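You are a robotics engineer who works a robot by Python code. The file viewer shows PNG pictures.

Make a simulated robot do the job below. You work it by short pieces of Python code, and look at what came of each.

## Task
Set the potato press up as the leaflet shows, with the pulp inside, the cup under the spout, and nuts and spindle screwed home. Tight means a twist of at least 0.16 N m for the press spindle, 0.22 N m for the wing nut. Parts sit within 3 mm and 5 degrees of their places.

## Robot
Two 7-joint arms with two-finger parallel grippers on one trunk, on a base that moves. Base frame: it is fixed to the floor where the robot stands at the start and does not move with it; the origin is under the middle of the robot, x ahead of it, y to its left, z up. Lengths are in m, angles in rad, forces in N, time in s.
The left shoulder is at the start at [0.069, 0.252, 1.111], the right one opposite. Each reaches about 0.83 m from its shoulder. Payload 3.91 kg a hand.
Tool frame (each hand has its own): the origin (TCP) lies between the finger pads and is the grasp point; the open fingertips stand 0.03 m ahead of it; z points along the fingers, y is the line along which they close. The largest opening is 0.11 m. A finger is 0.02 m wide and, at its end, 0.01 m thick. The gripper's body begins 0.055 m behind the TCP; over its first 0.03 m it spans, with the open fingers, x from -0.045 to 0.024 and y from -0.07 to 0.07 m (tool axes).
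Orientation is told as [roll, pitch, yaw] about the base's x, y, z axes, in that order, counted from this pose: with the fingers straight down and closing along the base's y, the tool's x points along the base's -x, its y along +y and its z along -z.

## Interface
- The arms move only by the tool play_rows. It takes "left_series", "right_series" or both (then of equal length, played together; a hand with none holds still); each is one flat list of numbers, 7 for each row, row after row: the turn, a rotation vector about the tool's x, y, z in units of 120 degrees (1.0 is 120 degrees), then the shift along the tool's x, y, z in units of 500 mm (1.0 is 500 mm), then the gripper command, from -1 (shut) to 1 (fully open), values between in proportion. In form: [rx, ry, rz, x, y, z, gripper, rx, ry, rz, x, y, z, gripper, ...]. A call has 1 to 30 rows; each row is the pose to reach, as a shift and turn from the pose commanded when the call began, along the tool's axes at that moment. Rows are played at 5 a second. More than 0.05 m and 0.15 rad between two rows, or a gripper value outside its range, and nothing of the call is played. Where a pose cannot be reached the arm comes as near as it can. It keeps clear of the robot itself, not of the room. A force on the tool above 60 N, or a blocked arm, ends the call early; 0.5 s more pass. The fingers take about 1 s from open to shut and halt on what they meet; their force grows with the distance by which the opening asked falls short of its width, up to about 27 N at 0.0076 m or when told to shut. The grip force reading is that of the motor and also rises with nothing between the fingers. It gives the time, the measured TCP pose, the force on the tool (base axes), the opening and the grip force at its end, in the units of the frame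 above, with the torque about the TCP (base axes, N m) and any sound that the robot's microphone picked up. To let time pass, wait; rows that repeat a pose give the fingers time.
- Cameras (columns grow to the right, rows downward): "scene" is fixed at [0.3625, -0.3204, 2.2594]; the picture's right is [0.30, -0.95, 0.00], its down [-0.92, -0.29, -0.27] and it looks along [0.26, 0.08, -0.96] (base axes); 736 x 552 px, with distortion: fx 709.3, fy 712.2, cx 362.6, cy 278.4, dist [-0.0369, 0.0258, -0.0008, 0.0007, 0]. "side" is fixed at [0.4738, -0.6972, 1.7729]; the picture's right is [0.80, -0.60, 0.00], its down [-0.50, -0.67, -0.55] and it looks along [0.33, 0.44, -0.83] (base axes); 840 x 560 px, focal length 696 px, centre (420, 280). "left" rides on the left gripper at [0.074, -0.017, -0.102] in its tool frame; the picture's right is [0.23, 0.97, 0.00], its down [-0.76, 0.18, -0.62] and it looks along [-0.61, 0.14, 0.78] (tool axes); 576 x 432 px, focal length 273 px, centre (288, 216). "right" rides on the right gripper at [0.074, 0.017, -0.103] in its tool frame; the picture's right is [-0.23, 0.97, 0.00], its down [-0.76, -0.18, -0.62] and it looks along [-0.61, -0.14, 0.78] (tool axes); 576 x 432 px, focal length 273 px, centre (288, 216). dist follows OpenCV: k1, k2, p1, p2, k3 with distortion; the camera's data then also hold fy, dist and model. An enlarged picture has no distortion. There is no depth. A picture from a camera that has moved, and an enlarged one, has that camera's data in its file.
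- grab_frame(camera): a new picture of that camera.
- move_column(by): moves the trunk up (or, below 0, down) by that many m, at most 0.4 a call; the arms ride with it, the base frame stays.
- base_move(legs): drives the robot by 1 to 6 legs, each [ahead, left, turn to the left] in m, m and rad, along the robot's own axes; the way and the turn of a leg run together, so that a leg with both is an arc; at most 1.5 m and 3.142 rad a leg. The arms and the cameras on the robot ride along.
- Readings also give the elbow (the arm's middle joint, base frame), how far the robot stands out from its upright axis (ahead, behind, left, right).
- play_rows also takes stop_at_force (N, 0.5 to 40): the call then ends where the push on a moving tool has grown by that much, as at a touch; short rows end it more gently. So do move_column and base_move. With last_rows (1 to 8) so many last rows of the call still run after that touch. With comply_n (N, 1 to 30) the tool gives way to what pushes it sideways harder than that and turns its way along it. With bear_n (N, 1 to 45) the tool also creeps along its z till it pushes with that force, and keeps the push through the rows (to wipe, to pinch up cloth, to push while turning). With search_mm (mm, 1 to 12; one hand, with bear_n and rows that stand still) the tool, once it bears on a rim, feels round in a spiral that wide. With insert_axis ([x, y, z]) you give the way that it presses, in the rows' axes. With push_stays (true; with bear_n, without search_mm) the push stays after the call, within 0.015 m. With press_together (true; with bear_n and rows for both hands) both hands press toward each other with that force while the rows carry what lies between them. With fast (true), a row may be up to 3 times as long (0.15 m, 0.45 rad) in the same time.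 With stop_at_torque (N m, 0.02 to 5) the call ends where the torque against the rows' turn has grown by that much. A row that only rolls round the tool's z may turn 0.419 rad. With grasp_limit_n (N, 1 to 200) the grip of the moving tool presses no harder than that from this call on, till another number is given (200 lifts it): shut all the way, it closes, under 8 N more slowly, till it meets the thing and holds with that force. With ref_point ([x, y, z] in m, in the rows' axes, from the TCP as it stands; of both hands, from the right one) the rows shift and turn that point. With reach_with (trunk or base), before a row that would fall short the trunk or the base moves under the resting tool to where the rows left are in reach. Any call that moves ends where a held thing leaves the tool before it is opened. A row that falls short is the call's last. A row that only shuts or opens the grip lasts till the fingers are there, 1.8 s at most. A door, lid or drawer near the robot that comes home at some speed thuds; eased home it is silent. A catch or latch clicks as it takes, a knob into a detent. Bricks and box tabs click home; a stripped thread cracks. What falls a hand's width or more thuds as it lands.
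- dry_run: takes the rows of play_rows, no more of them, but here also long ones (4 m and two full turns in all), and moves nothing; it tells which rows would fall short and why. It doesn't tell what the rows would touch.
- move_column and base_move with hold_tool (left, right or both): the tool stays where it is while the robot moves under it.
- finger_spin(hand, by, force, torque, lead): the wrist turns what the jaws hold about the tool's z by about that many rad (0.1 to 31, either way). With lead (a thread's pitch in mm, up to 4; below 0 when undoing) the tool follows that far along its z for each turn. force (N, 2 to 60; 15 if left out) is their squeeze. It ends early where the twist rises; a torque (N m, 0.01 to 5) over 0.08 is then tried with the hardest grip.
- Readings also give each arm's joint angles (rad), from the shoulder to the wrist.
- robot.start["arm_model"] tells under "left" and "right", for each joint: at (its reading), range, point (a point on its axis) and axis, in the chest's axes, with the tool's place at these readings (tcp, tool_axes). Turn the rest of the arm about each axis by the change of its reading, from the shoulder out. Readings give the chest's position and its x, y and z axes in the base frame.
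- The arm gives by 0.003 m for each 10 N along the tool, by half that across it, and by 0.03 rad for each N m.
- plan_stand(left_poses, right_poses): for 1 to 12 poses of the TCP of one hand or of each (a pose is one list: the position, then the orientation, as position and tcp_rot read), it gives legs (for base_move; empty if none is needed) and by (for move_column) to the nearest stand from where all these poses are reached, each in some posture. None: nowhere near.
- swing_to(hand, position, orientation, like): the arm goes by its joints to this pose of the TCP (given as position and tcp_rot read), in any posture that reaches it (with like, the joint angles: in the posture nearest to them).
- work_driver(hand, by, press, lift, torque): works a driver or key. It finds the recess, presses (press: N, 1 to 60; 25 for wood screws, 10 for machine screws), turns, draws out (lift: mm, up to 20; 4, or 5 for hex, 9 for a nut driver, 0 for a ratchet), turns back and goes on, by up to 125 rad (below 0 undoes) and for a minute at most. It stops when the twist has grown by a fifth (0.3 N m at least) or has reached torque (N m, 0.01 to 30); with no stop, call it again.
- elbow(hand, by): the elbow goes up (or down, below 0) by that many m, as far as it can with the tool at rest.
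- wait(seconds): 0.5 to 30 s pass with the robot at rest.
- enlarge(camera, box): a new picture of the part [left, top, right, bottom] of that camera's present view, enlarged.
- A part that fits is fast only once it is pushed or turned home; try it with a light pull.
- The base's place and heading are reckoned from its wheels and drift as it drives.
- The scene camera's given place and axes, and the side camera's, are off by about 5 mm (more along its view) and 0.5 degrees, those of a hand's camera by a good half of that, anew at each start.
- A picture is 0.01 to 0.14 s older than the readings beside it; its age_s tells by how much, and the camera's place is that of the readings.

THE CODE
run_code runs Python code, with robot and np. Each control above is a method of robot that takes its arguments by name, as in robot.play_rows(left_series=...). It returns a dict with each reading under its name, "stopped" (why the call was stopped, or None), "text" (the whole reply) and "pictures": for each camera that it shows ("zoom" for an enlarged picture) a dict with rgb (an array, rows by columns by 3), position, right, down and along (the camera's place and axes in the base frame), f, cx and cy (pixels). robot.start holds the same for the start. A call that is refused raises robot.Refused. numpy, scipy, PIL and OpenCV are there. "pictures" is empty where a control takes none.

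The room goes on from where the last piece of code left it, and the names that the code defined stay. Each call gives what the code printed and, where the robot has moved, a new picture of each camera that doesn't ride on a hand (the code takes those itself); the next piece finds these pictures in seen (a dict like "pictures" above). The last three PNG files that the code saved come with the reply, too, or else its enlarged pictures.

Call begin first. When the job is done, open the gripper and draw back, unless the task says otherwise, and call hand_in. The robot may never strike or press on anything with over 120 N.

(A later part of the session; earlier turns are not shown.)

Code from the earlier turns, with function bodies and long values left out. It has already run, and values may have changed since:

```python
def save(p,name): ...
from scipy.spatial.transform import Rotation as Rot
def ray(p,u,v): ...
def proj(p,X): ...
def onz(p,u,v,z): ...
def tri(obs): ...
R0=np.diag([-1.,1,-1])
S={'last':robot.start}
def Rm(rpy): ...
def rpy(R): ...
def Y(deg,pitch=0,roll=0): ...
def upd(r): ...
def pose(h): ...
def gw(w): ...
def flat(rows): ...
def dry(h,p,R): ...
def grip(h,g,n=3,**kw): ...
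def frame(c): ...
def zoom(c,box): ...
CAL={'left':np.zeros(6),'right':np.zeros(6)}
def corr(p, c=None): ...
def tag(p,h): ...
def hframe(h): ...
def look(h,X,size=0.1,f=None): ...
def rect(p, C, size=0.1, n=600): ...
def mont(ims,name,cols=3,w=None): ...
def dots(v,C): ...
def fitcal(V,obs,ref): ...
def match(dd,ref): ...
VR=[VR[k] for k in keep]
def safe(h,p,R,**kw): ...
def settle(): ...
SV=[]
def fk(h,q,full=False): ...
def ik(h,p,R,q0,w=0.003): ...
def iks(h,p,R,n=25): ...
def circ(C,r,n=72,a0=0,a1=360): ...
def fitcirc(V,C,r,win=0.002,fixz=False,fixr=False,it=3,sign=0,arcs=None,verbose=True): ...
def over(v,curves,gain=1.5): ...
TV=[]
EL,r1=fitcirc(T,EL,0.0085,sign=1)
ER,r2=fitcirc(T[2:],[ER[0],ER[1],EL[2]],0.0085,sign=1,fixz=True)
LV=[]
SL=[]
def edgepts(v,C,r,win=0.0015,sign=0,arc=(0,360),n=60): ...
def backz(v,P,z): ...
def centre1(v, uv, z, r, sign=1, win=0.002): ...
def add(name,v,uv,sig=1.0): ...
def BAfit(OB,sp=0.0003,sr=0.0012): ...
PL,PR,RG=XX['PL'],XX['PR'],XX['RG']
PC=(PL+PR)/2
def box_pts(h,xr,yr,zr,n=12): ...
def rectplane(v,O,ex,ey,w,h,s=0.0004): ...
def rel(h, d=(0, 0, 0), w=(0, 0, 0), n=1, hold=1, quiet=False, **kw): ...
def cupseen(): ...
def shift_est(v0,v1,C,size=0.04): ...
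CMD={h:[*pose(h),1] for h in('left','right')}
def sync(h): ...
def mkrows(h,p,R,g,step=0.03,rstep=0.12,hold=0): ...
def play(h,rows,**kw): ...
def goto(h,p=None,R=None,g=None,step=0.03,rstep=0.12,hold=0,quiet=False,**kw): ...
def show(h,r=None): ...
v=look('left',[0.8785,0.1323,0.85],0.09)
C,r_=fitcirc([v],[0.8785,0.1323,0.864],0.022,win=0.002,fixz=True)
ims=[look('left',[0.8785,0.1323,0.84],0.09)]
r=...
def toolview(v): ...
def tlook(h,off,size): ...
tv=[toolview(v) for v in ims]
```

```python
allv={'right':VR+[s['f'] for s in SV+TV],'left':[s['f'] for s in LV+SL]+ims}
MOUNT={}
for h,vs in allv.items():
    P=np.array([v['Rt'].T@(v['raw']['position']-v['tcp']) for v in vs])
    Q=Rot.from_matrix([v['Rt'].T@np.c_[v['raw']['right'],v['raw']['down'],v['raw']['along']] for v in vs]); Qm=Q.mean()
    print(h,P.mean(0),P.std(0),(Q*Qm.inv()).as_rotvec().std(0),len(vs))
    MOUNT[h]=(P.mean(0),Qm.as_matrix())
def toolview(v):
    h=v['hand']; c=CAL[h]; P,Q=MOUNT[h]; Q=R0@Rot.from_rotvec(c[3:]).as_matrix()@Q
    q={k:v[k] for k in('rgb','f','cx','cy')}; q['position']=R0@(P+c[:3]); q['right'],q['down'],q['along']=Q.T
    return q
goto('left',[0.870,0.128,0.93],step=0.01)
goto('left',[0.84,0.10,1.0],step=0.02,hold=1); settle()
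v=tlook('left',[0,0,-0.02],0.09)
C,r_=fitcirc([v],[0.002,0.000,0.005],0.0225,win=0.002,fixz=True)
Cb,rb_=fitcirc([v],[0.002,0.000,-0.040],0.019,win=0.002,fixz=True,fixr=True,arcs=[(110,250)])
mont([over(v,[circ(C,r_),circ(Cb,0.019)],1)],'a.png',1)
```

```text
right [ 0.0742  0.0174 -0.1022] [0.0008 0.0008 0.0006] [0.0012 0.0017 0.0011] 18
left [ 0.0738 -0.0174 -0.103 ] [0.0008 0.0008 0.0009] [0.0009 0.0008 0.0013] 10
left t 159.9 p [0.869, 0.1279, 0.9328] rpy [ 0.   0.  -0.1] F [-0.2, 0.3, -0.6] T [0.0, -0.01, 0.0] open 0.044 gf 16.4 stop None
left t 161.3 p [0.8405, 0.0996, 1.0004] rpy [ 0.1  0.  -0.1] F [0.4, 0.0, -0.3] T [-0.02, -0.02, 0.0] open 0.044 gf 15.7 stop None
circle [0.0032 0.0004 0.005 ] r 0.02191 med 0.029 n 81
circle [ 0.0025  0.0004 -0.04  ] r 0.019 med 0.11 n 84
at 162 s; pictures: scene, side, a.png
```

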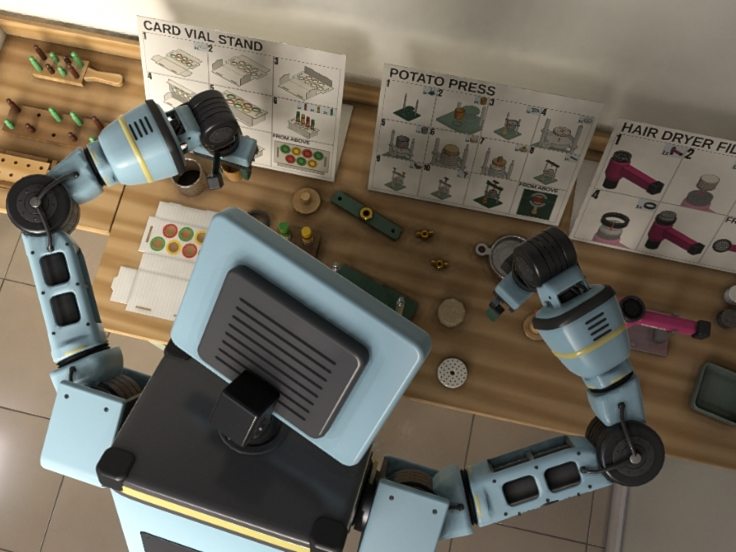

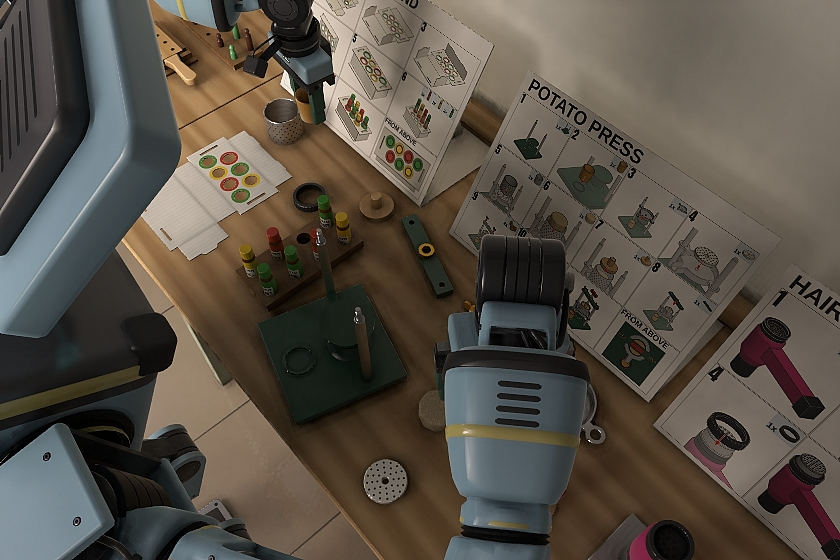

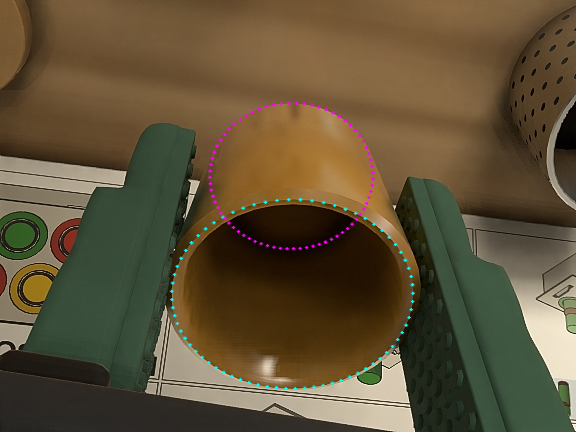

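```python
def tag(p,h):
    t,R=pose(h); P,Q=MOUNT[h]
    raw=dict(p); raw['position']=0.5*(p['position']+t+R@P)
    Qm=Rot.from_matrix([np.c_[p['right'],p['down'],p['along']],R@Q]).mean().as_matrix(); raw['right'],raw['down'],raw['along']=Qm.T
    q=dict(raw); q.update(hand=h,Rt=R,tcp=t,raw=raw); return corr(q)
YP=np.degrees(np.arctan2(*(PL-PR)[[1,0]]))-90; print(YP)
def Rz(d): return Rot.from_euler('z',d,degrees=True).as_matrix()
offc=np.array([0.0027,0.0004,-0.040])
tg=np.array([RG[0],RG[1],0.833])-Rz(YP)@offc; print(tg)
safe('left',[0.63,0.0,1.02],Y(YP),step=0.025)
safe('left',[tg[0],tg[1],1.02],Y(YP),step=0.02)
print(S['last']['left_elbow'],dry('left',tg,Y(YP)))
mont([hframe('left')],'a.png',1)
```

```text
-11.397596018141698
[ 0.6067 -0.2074  0.873 ]
left t 164.3 p [0.6307, -0.0008, 1.0182] rpy [  0.1   0.2 -11.2] F [0.3, 0.2, -0.5] T [0.02, 0.0, 0.0] open 0.044 gf 15.4 stop None
left t 167.0 p [0.6087, -0.208, 1.0209] rpy [  0.2  -0.1 -11.3] F [0.0, -0.2, -0.1] T [-0.01, -0.02, -0.02] open 0.044 gf 16.0 stop None
[0.638, 0.0932, 1.2728] every row is in reach
at 167 s; pictures: scene, side, a.png
```

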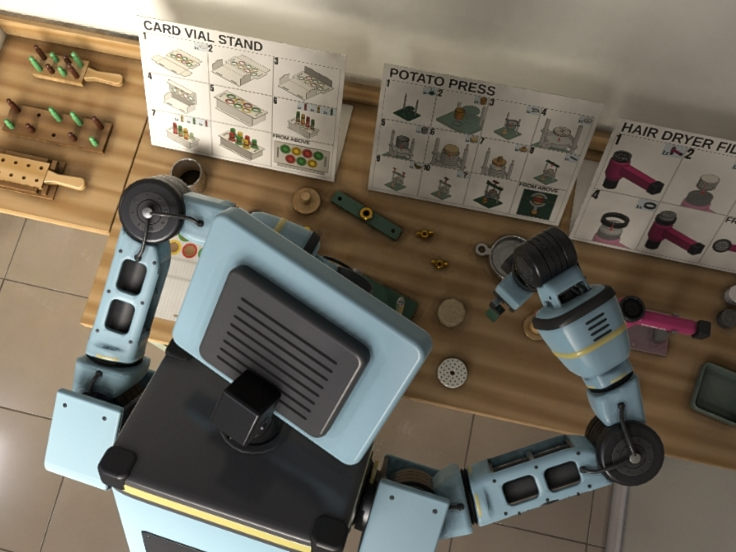

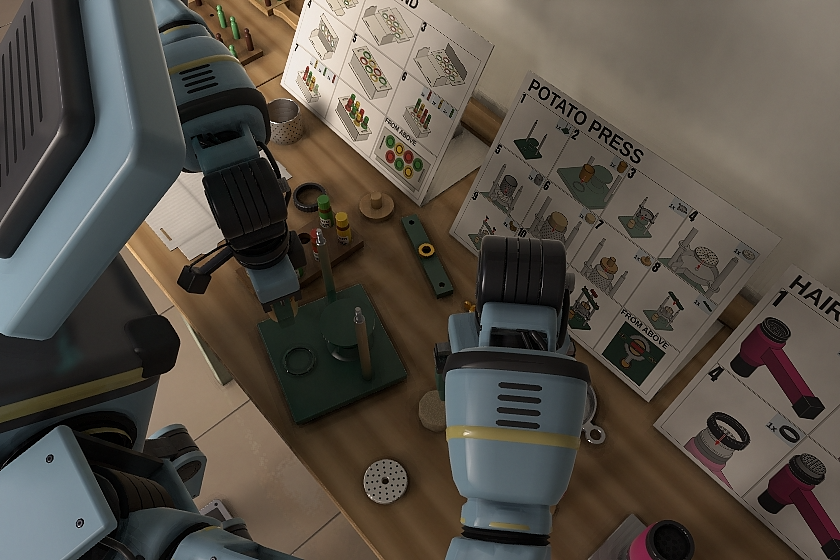

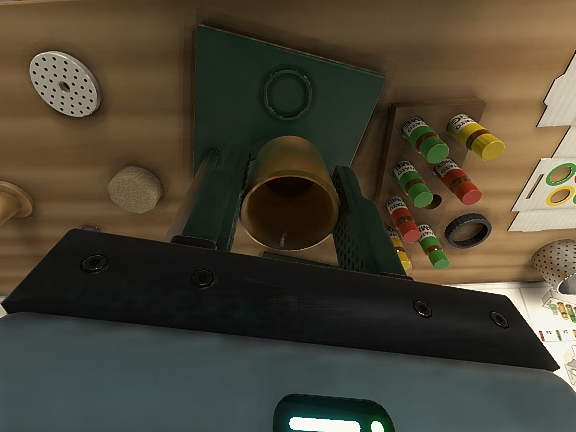

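```python
goto('left',tg+[0,0,0.06],Y(YP),step=0.015,stop_at_force=6)
settle(); v1=look('left',RG,0.08)
goto('left',tg+[0,0,0.02],Y(YP),step=0.01,hold=1,stop_at_force=6)
settle(); v2=look('left',RG,0.08); print(S['last']['left_elbow'])
C1,_=fitcirc([v1],RG,0.0207,win=0.0015,fixz=True,fixr=True,sign=1,arcs=[(60,280)])
C2,_=fitcirc([v2],RG,0.0207,win=0.0015,fixz=True,fixr=True,sign=1,arcs=[(100,240)])
p,R=pose('left')
mont([over(v1,[circ(C1,0.0207)]),over(v2,[circ(C2,0.0207),circ(p+Rz(YP)@offc,0.019)])],'a.png',2)
```

```text
left t 170.9 p [0.6069, -0.2079, 0.9328] rpy [  0.2  -0.1 -11.3] F [-0.9, -0.2, -0.1] T [-0.01, 0.0, 0.03] open 0.044 gf 16.1 stop None
left t 173.6 p [0.6074, -0.2082, 0.8923] rpy [  0.2  -0.1 -11.3] F [-0.1, 0.2, -0.9] T [0.01, 0.01, 0.02] open 0.044 gf 15.2 stop None
[0.6592, 0.0679, 1.2116]
circle [ 0.6099 -0.2079  0.8383] r 0.0207 med 0.083 n 90
circle [ 0.6102 -0.2077  0.8383] r 0.0207 med 0.055 n 90
at 174 s; pictures: scene, side, a.png
```

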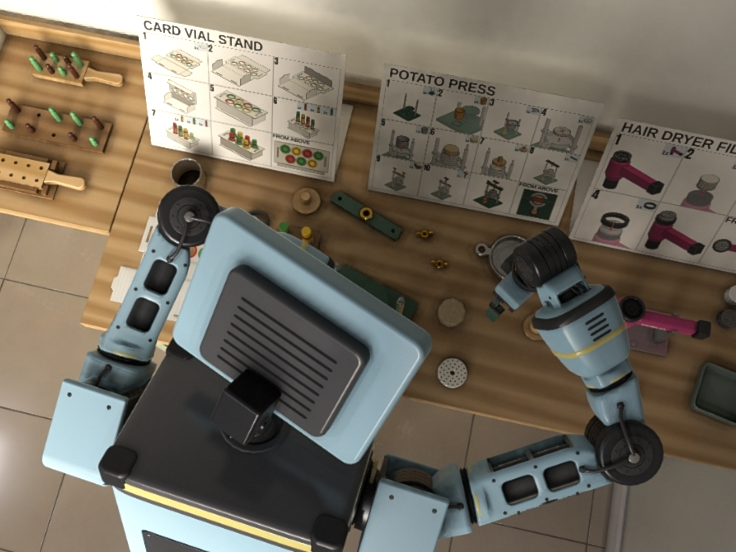

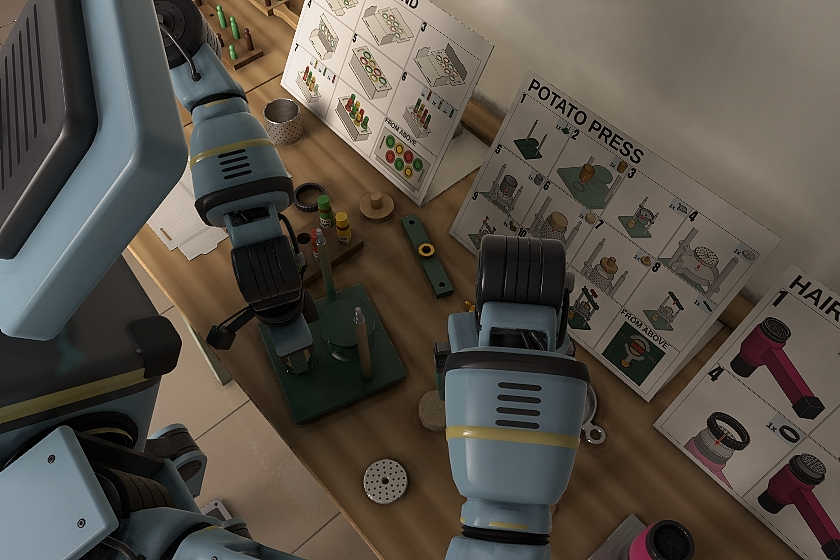

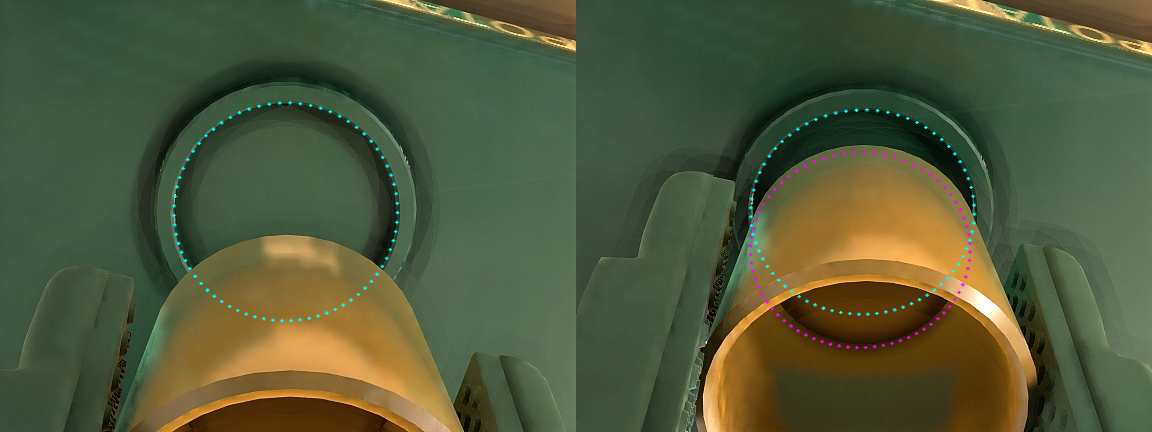

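```python
v=tlook('left',[0,0,-0.03],0.08)
Cb,rb_=fitcirc([v],[0.002,0.000,-0.040],0.019,win=0.002,fixz=True,fixr=True,arcs=[(120,240)])
Cr,_=fitcirc([v],[0.002,0.000,-0.054],0.0207,win=0.002,fixz=True,fixr=True,sign=1,arcs=[(110,250)])
tg=np.array([0.6099,-0.2078,0.833])-Rz(YP)@Cb; print(tg)
goto('left',tg+[0,0,0.008],Y(YP),step=0.004,hold=1,stop_at_force=3)
r=goto('left',tg-[0,0,0.004],Y(YP),step=0.0015,hold=1,stop_at_force=3)
settle(); show('left'); v2=look('left',RG,0.08)
mont([over(v,[circ(Cb,0.019),circ(Cr,0.0207)]),over(v2,[circ(RG,0.0207)])],'a.png',2)
```

```text
circle [ 0.0025  0.0004 -0.04  ] r 0.019 med 0.097 n 90
circle [ 0.0037  0.0005 -0.054 ] r 0.0207 med 0.062 n 90
[ 0.6074 -0.2077  0.873 ]
left t 175.1 p [0.607, -0.2076, 0.8789] rpy [  0.2  -0.1 -11.3] F [-0.4, -0.3, -0.1] T [0.01, 0.0, 0.01] open 0.044 gf 15.6 stop None
left t 176.7 p [0.6072, -0.2078, 0.8741] rpy [  0.1  -0.1 -11.3] F [-0.7, -0.3, 0.0] T [0.03, 0.02, -0.01] open 0.044 gf 15.7 stop stopped in row 5 (left hand): the force on the tool changed by as much as was asked; the commanded pose now lies on the row's line, as far along as the tool got
left t 177.2 p [0.6072, -0.2078, 0.8741] rpy [  0.1  -0.1 -11.3] F [0.5, 0.2, 0.1] T [-0.02, 0.02, -0.01] open 0.044 gf 16.3 stop None
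at 177 s; pictures: scene, side, a.png
```

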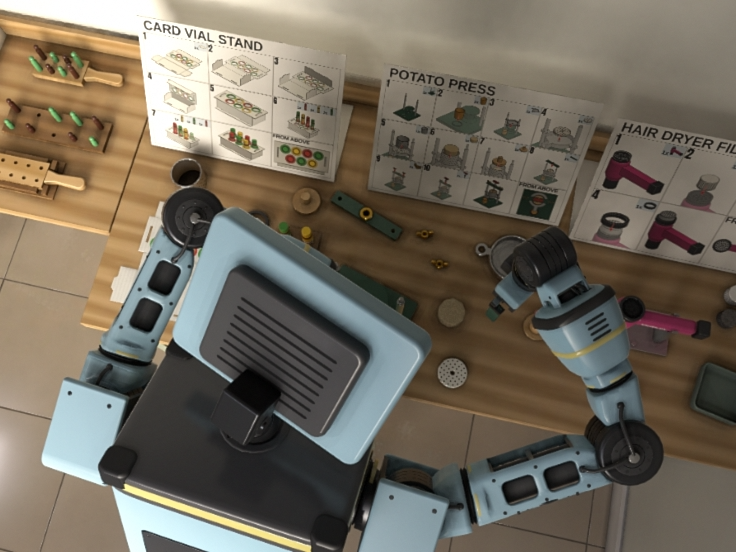

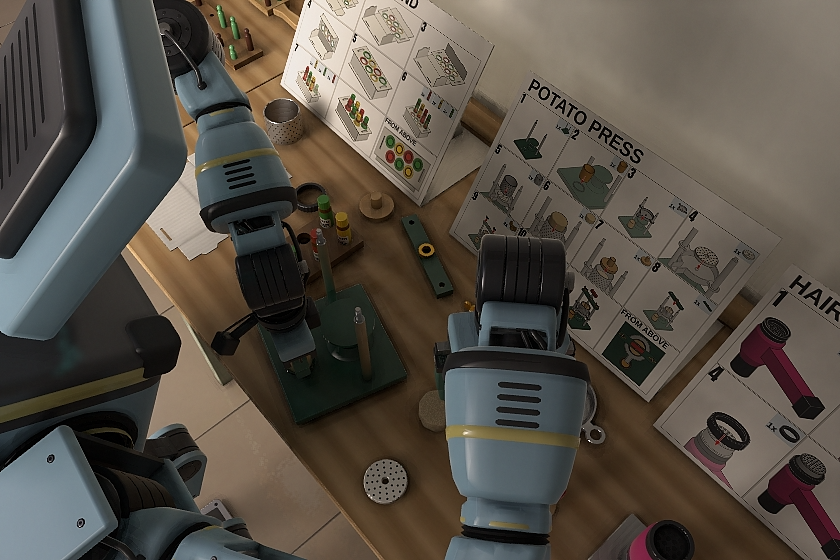

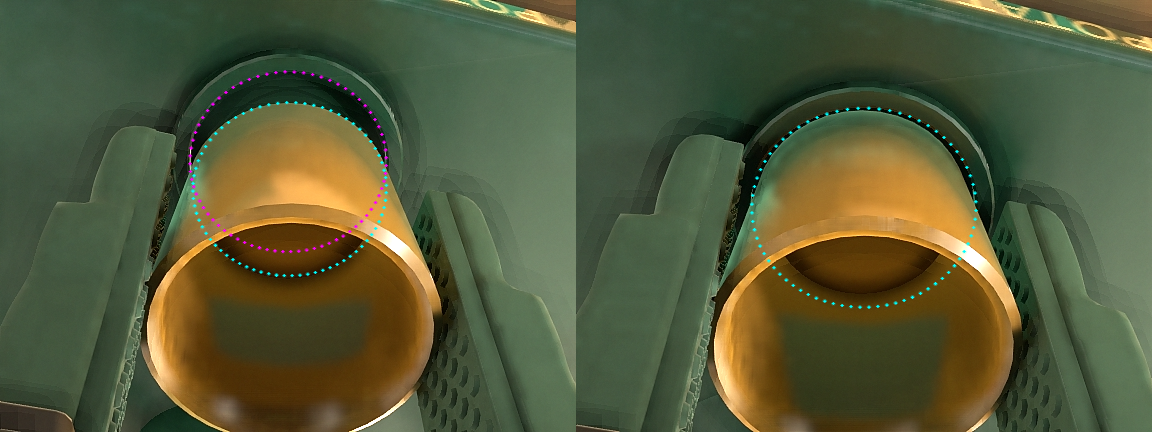

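```python
grip('left',gw(0.062),n=4)
p=CMD['left'][0].copy()
goto('left',p+[0,0,0.05],step=0.01,hold=1,stop_at_force=5); settle(); v1=look('left',RG+[0,0,0.02],0.09)
goto('left',[p[0],p[1],1.02],step=0.02,hold=1); settle(); v2=look('left',RG+[0,0,0.02],0.09)
C,r_=fitcirc([v1,v2],[RG[0],RG[1],0.878],0.022,win=0.002)
mont([over(v,[circ(C,r_),circ(RG,0.0207)]) for v in(v1,v2)],'a.png',2)
safe('left',[0.63,0.02,1.05],Y(YP)); safe('left',[0.76,0.16,1.03],Y(0))
```

```text
left t 178.3 p [0.6072, -0.2078, 0.8741] rpy [  0.1  -0.1 -11.3] F [0.0, -0.2, 0.5] T [-0.03, 0.01, 0.01] open 0.0621 gf 0.1 stop None
left t 180.7 p [0.608, -0.2072, 0.9266] rpy [  0.1   0.  -11.2] F [0.4, 0.1, 0.1] T [0.03, 0.03, 0.0] open 0.0621 gf 0.1 stop None
left t 182.7 p [0.6092, -0.2092, 1.0197] rpy [  0.   -0.1 -11.3] F [-0.1, 1.3, 0.0] T [-0.03, -0.02, 0.02] open 0.0621 gf 0.1 stop None
circle [ 0.608  -0.2075  0.8827] r 0.02275 med 0.041 n 174
left t 185.3 p [0.6326, 0.0216, 1.049] rpy [ -0.1  -0.2 -11.3] F [-0.3, -0.4, 0.8] T [0.0, 0.02, -0.01] open 0.0621 gf 0.2 stop None
left t 187.1 p [0.7616, 0.1584, 1.0304] rpy [-0.2  0.  -0.3] F [0.0, -0.3, 0.3] T [0.04, 0.02, 0.0] open 0.0621 gf 0.1 stop None
at 187 s; pictures: scene, side, a.png
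```

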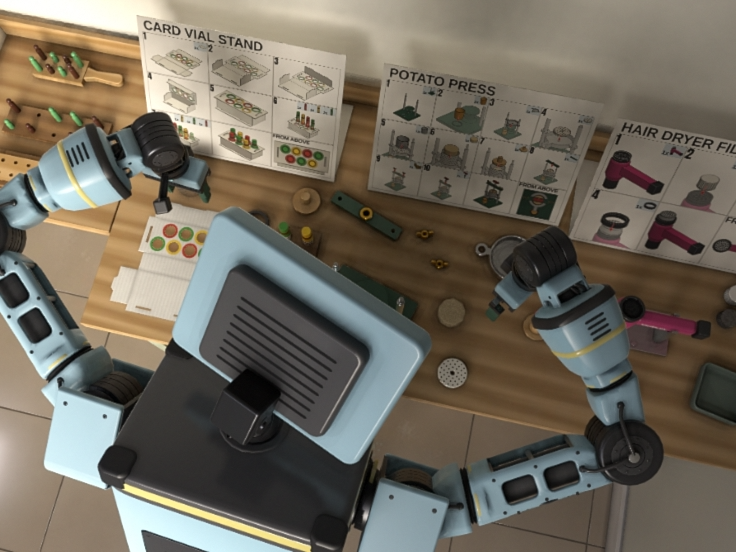

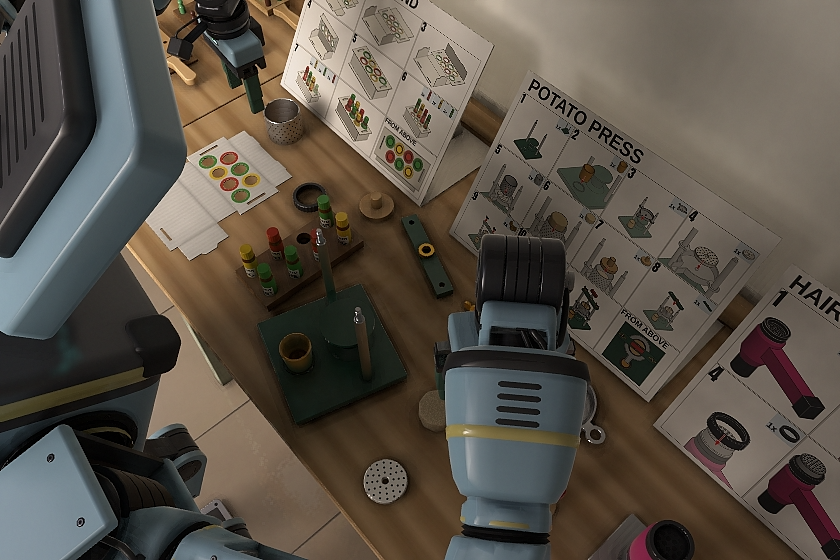

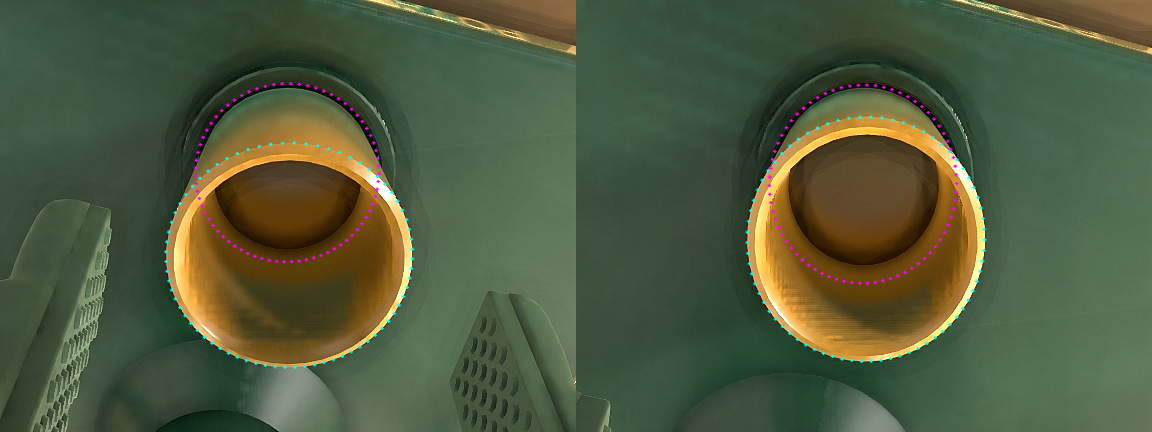

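```python
sync('right')
psi=0.96; GT=psi+55
TCt=np.array([0.8789,-0.4868,0.8385])
safe('right',[0.86,-0.48,1.0],Y(GT),g=1)
safe('right',[TCt[0],TCt[1],0.90],Y(GT),step=0.02,hold=1); settle()
print(S['last']['right_elbow'])
f=hframe('right'); v=look('right',TCt,0.17,f)
C,r_=fitcirc([v],TCt,0.050,win=0.0012,fixz=True,sign=-1)
mont([f,over(v,[circ(C,r_),circ(EL,0.008,24),circ(ER,0.008,24)],1.2)],'a.png',2)
```

```text
right t 188.7 p [0.8583, -0.4801, 0.9987] rpy [-0.1  0.2 55.9] F [-0.3, 1.0, 0.6] T [-0.01, -0.01, -0.02] open 0.11 gf 0.1 stop None
right t 190.4 p [0.8809, -0.4869, 0.9022] rpy [-0.2  0.2 55.9] F [-0.4, 1.1, -0.8] T [-0.04, 0.02, 0.04] open 0.11 gf 0.0 stop None
[0.6017, -0.6108, 1.1095]
circle [ 0.8793 -0.4857  0.8385] r 0.05014 med 0.098 n 86
at 191 s; pictures: scene, side, a.png
```

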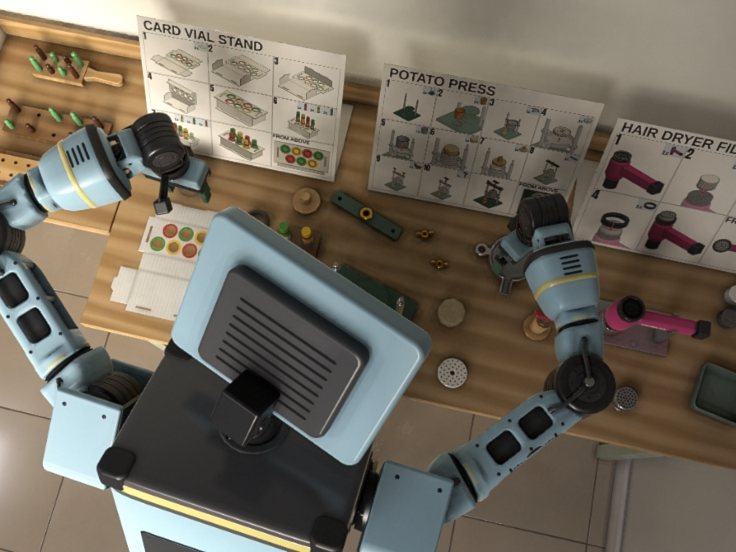

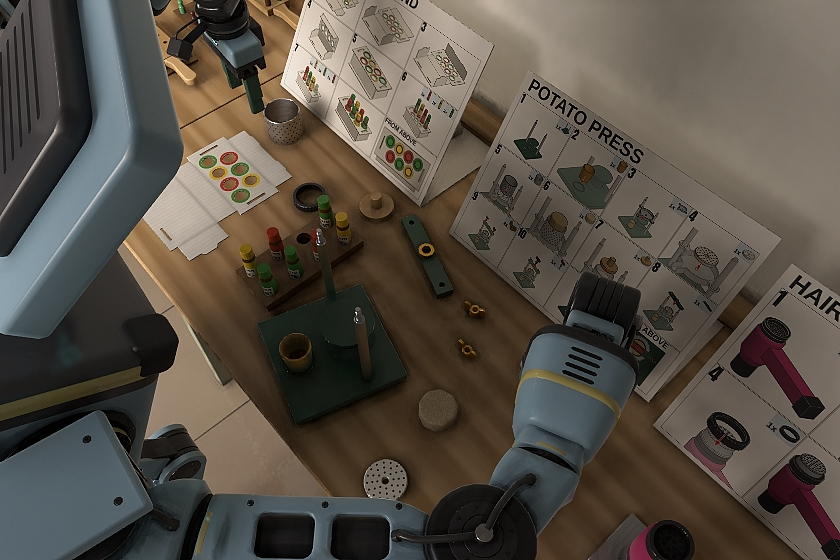

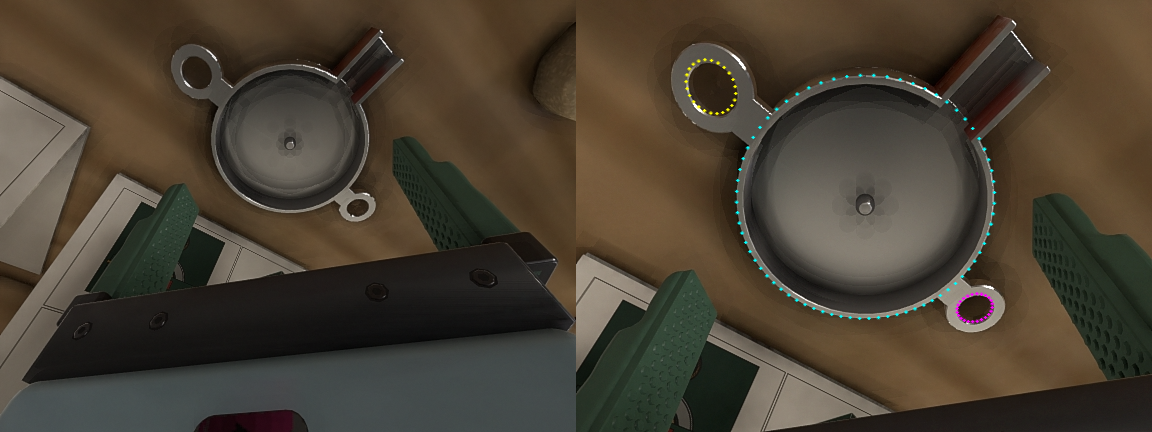

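```python
TCt=np.array([0.8790,-0.4865,0.8385])
goto('right',[TCt[0],TCt[1],0.858],Y(GT),step=0.006,hold=1,stop_at_force=4)
r=goto('right',[TCt[0],TCt[1],0.846],Y(GT),step=0.0015,hold=1,stop_at_force=3)
ztouch=pose('right')[0][2]
goto('right',[TCt[0],TCt[1],ztouch+0.0015],Y(GT),hold=1)
grip('right',-1,n=5,grasp_limit_n=25); settle()
v0=tlook('right',[0,0,-0.014],0.19)
goto('right',[TCt[0],TCt[1],ztouch+0.012],Y(GT),step=0.003,hold=1); r=settle(); show('right'); print(r['right_mean force'])
v1=tlook('right',[0,0,-0.014],0.19)
mont([v0,v1],'a.png',2)
```

```text
right t 193.0 p [0.8786, -0.489, 0.859] rpy [ 0.2 -0.2 55.9] F [-0.6, 0.4, -0.8] T [-0.01, -0.02, -0.02] open 0.11 gf 0.0 stop None
right t 195.3 p [0.8783, -0.4868, 0.8505] rpy [ 0.2 -0.1 55.9] F [0.0, -0.5, -0.5] T [-0.01, -0.02, 0.0] open 0.11 gf 0.1 stop stopped in row 9 (right hand): the force on the tool changed by as much as was asked; the commanded pose now lies on the row's line, as far along as the tool got
right t 196.1 p [0.8797, -0.4871, 0.8513] rpy [-0.1  0.2 55.9] F [-1.2, 0.3, 0.1] T [0.0, -0.02, -0.02] open 0.11 gf 0.0 stop None
right t 197.4 p [0.8798, -0.4871, 0.8512] rpy [-0.1  0.2 55.9] F [-0.1, -0.1, 0.0] T [0.03, -0.01, -0.03] open 0.0998 gf 27.1 stop None
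right t 199.0 p [0.8794, -0.4859, 0.8623] rpy [-0.1  0.2 55.9] F [-0.7, -0.7, -2.5] T [0.01, -0.02, -0.02] open 0.0998 gf 26.8 stop None
right t 199.5 p [0.8795, -0.4861, 0.8622] rpy [-0.1  0.2 55.9] F [-0.4, 0.1, -3.4] T [-0.01, -0.04, 0.02] open 0.0998 gf 26.7 stop None
[0.35, 0.03, -2.89]
at 200 s; pictures: scene, side, a.png
```

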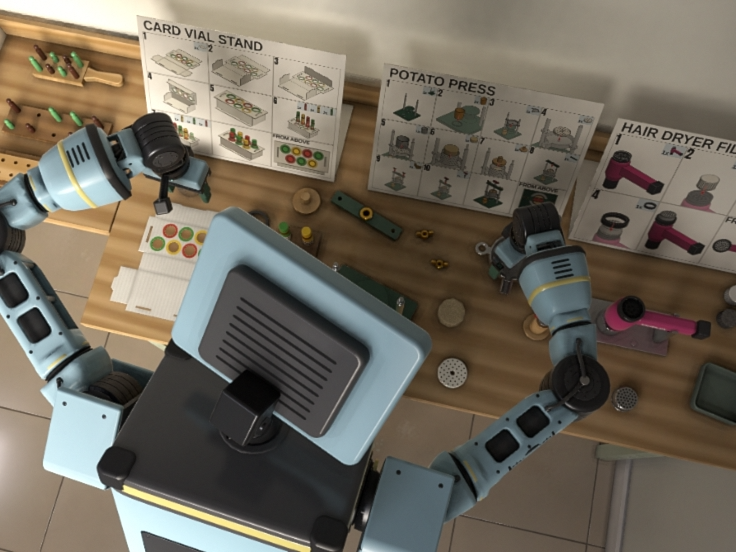

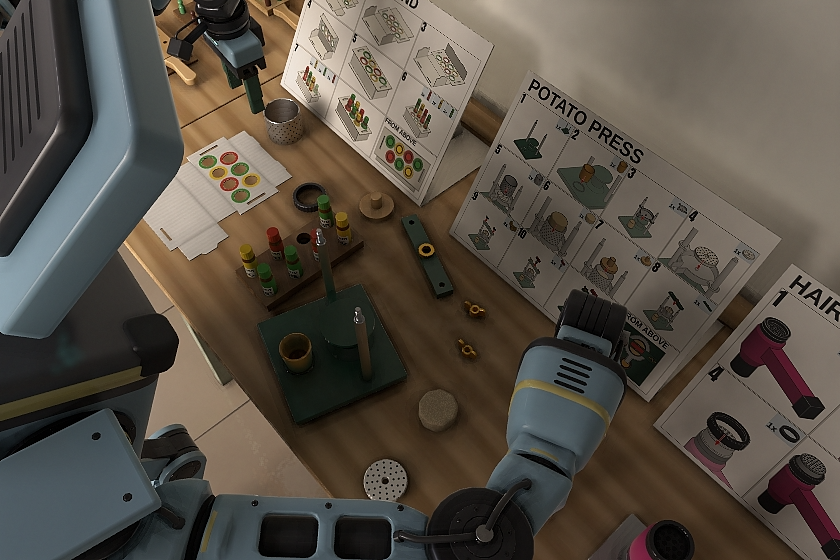

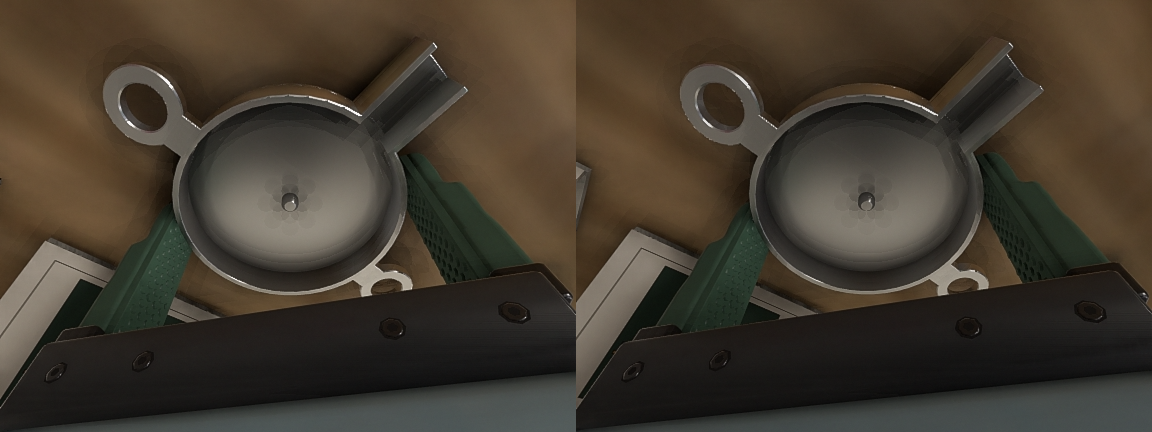

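```python
goto('right',[0.87,-0.48,0.92],step=0.01)
safe('right',[0.82,-0.44,1.09],Y(GT),step=0.015,hold=1); settle(); show('right')
zr=0.8385-0.8513
v=tlook('right',[0,0,zr],0.19)
Ct,rt=fitcirc([v],[0,0,zr],0.050,win=0.0015,fixr=True,sign=0,arcs=[(0,360)])
a=np.radians(90-55); eL=np.array([0.068*np.cos(a),0.068*np.sin(a),zr]); eR=np.array([-eL[0],-eL[1],zr])
vR=tlook('right',eR,0.05); vL=tlook('right',eL,0.05)
eR,_=fitcirc([vR],eR,0.008,win=0.0015,fixz=True); 
eL,_=fitcirc([vL],eL,0.013,win=0.0015,fixz=True,arcs=[(90,200)],fixr=True)
print(np.degrees(np.arctan2(*(Ct-eR)[[1,0]])),np.degrees(np.arctan2(*(eL-eR)[[1,0]])),np.linalg.norm(eL-eR))
mont([over(w,[circ(Ct,rt),circ(eR,0.008,24),circ(eR,0.013,24),circ(eL,0.008,24),circ(eL,0.013,24)],1.2) for w in(v,vR,vL)],'a.png',3)
```

```text
right t 201.2 p [0.87, -0.4799, 0.9198] rpy [ 0.1 -0.1 55.9] F [-0.3, 0.2, -3.6] T [-0.01, 0.0, -0.03] open 0.0998 gf 26.6 stop None
right t 204.6 p [0.8182, -0.4419, 1.089] rpy [ 0.1 -0.1 55.9] F [0.1, 0.0, -3.2] T [0.0, -0.03, 0.02] open 0.0998 gf 27.0 stop None
right t 205.1 p [0.8185, -0.4421, 1.0888] rpy [ 0.1 -0.1 55.9] F [-0.4, -0.4, -2.5] T [0.02, -0.04, 0.03] open 0.0998 gf 26.5 stop None
circle [-0.0001  0.0003 -0.0129] r 0.05 med 0.114 n 81
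circle [-0.0559 -0.0383 -0.0128] r 0.0079 med 0.03 n 87
circle [ 0.0555  0.0398 -0.0128] r 0.013 med 0.127 n 76
34.73740807853472 35.05709209558562 0.1360912502569867
at 205 s; pictures: scene, side, a.png
```

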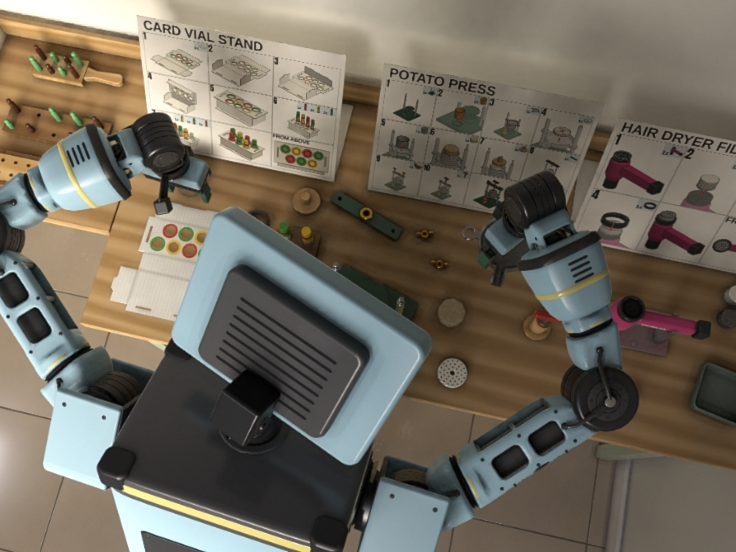

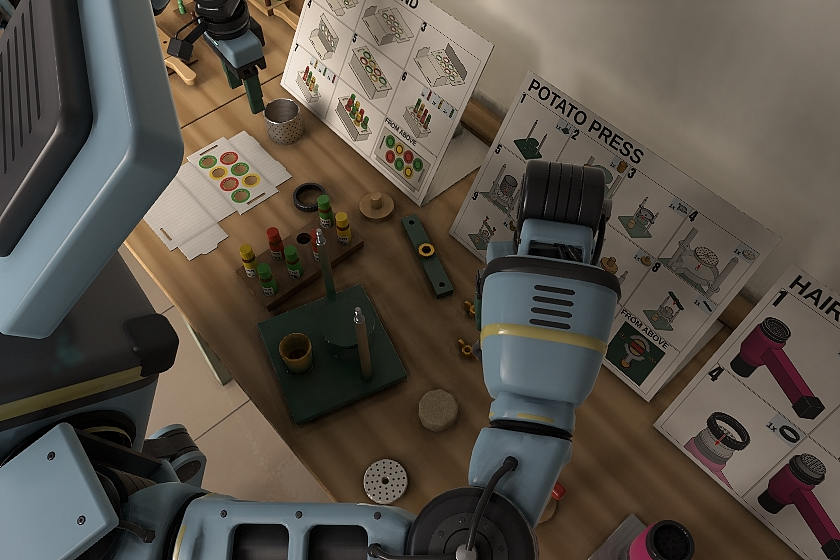

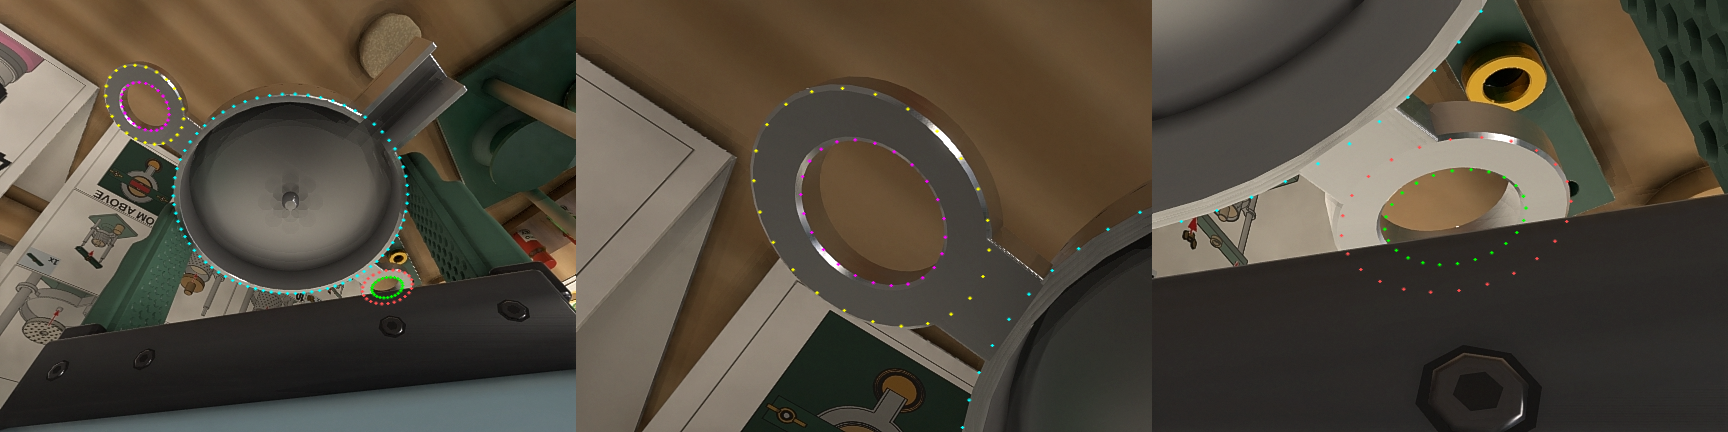

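```python
GP=YP+90-34.85
ctr=np.array([PC[0],PC[1],0])-Rz(GP)@np.array([-0.0001,0.0004,0]); print(ctr,GP)
safe('right',ctr+[0,0,1.09],Y(GP),step=0.015)
goto('right',ctr+[0,0,1.056],Y(GP),step=0.006,hold=1,stop_at_force=4); settle()
p,R=pose('right')
def totool(h,X):
    p,R=pose(h); return R0@R.T@(np.array(X)-p)
v=tlook('right',[0,0,zr],0.19); vR=tlook('right',eR,0.05); vL=tlook('right',eL-[0,0,0.01],0.05)
tR=totool('right',PR); tL=totool('right',PL); print(tR,eR,tL,eL)
mont([over(w,[circ(eR,0.008,24),circ(eL,0.008,24),circ(tR,0.003,12),circ(tL,0.003,12)],1.2) for w in(v,vR,vL)],'a.png',3)
```

```text
[ 0.6903 -0.2236  0.    ] 43.7524039818583
right t 208.8 p [0.6895, -0.2218, 1.0867] rpy [-0.2 -0.1 43.8] F [0.5, 0.6, -2.1] T [-0.04, 0.0, 0.01] open 0.0998 gf 26.9 stop None
right t 210.7 p [0.6886, -0.2252, 1.0567] rpy [-0.1 -0.2 43.9] F [-0.8, -0.1, -2.4] T [0.04, -0.02, -0.01] open 0.0998 gf 26.6 stop None
[-0.0541 -0.0385 -0.0281] [-0.0559 -0.0383 -0.0128] [ 0.0585  0.0393 -0.0289] [ 0.0555  0.0398 -0.0128]
at 211 s; pictures: scene, side, a.png
```

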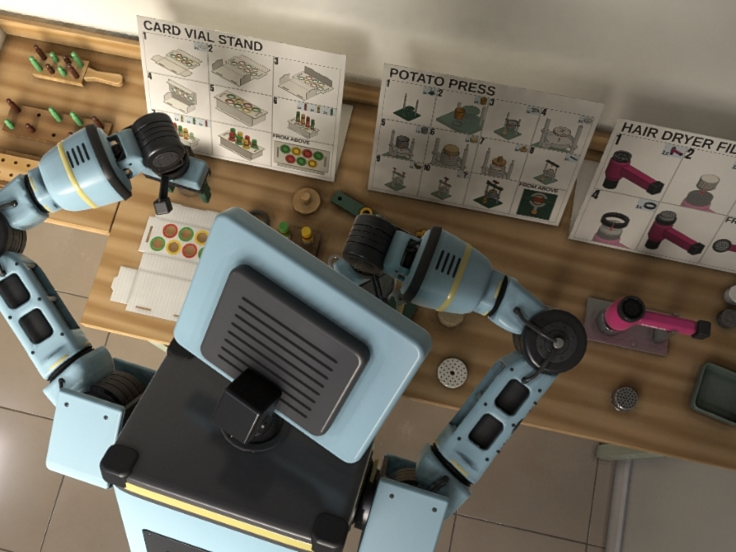

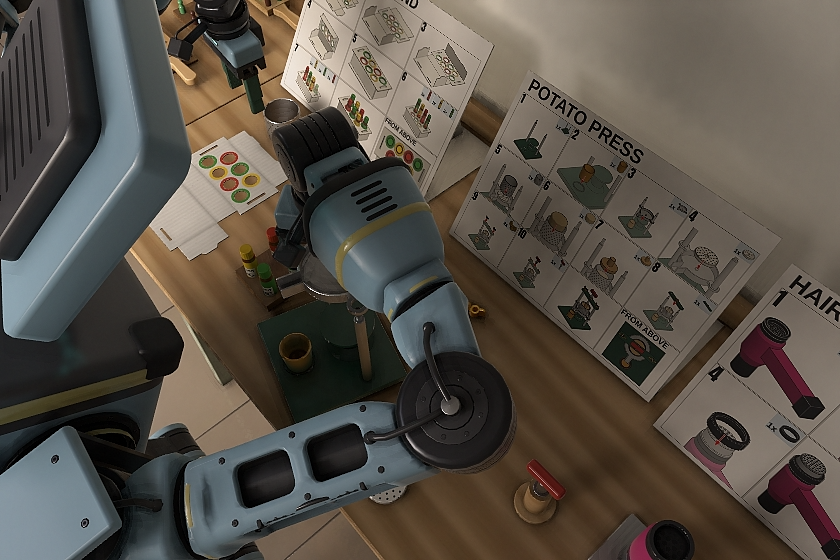

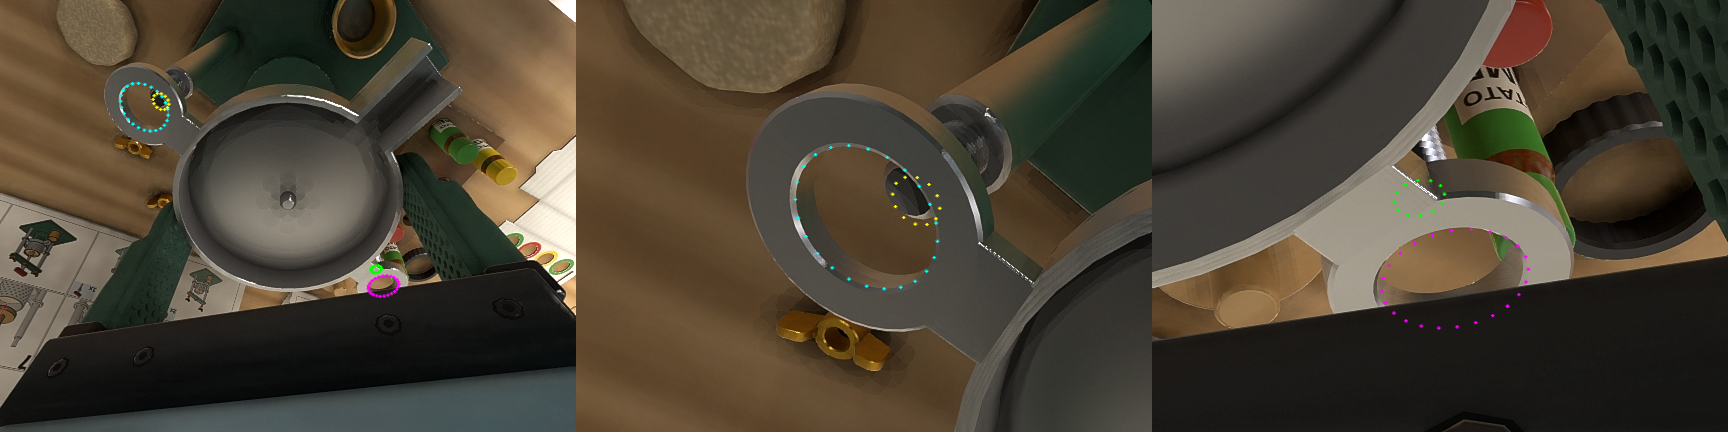

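```python
goto('right',ctr+[0,0,1.026],Y(GP),step=0.004,hold=1,stop_at_force=3); settle()
vR=tlook('right',eR,0.05); vL=tlook('right',eL,0.05)
tR=totool('right',PR); tL=totool('right',PL); print(tR,eR,tL,eL)
mont([over(vR,[circ([eR[0],eR[1],tR[2]],0.003,12),circ([eR[0],eR[1],tR[2]-0.0255],0.007,24)],1.2),over(vL,[circ([eL[0],eL[1],tL[2]],0.003,12),circ([eL[0],eL[1],tL[2]-0.0255],0.007,24)],1.2),zoom('side',[280,200,420,340])],'a.png',3)
```

```text
right t 213.2 p [0.691, -0.2237, 1.0269] rpy [-0.1 -0.1 43.9] F [0.7, 0.0, -3.8] T [-0.02, -0.01, -0.02] open 0.0998 gf 26.7 stop None
[-0.0568 -0.038   0.0015] [-0.0559 -0.0383 -0.0128] [0.0557 0.0398 0.0007] [ 0.0555  0.0398 -0.0128]
at 214 s; pictures: scene, side
```

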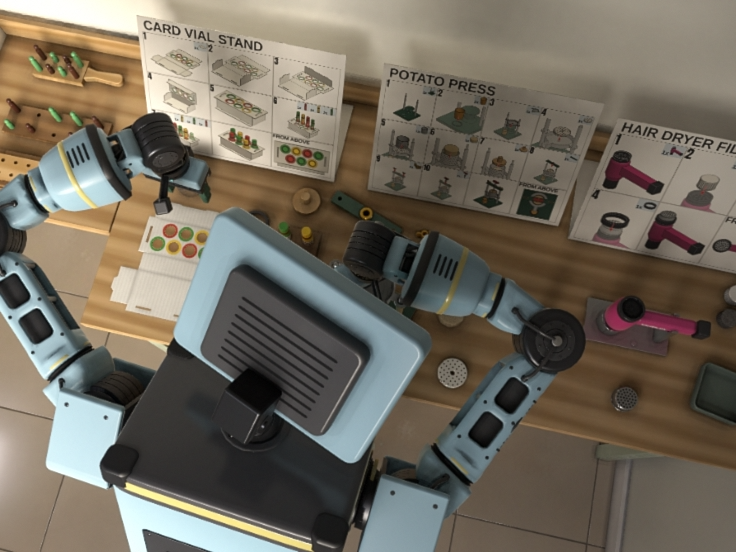

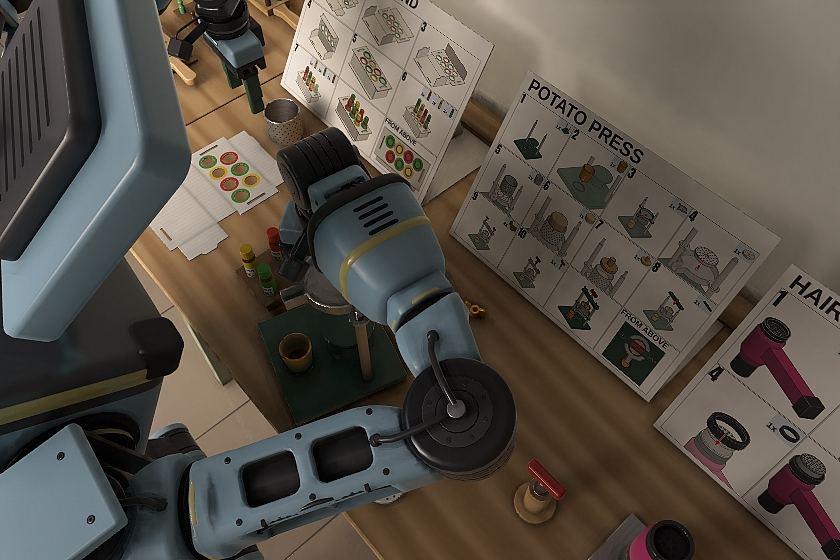

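```python
mont([over(vR,[circ([eR[0],eR[1],tR[2]],0.003,12),circ([eR[0],eR[1],tR[2]-0.0255],0.007,24)],1.2),over(vL,[circ([eL[0],eL[1],tL[2]],0.003,12),circ([eL[0],eL[1],tL[2]-0.0255],0.007,24)],1.2)],'a.png',2)
```

```text
at 214 s; pictures: a.png
```

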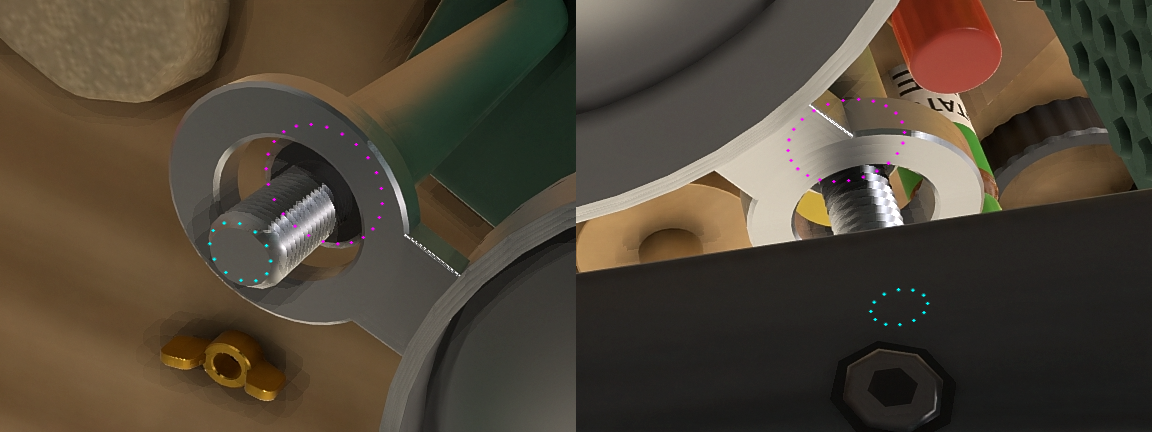

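```python
r=goto('right',ctr+[0,0,1.004],Y(GP),step=0.002,hold=1,stop_at_force=4); print(r['right_elbow'])
if not r['stopped']:
    r=goto('right',ctr+[0,0,0.96],Y(GP),step=0.004,hold=1,stop_at_force=4); print(r['right_elbow'])
settle(); show('right')
mont([hframe('right'),zoom('side',[240,200,440,400])],'a.png',2,w=576)
```

```text
right t 216.8 p [0.6905, -0.2247, 1.0048] rpy [-0.1 -0.1 43.8] F [-2.1, -0.1, -3.2] T [-0.05, 0.04, -0.06] open 0.0998 gf 27.7 stop None
[0.6452, -0.5285, 1.1771]
right t 219.6 p [0.6894, -0.2236, 0.961] rpy [-0.1 -0.2 43.9] F [0.7, -0.9, -3.0] T [0.01, -0.03, -0.01] open 0.0998 gf 26.6 stop None
[0.6467, -0.5299, 1.1525]
right t 220.1 p [0.6893, -0.2236, 0.9613] rpy [-0.1 -0.1 43.9] F [-0.7, -0.1, -3.0] T [-0.02, -0.04, 0.0] open 0.0998 gf 26.8 stop None
at 220 s; pictures: scene, side, a.png
```

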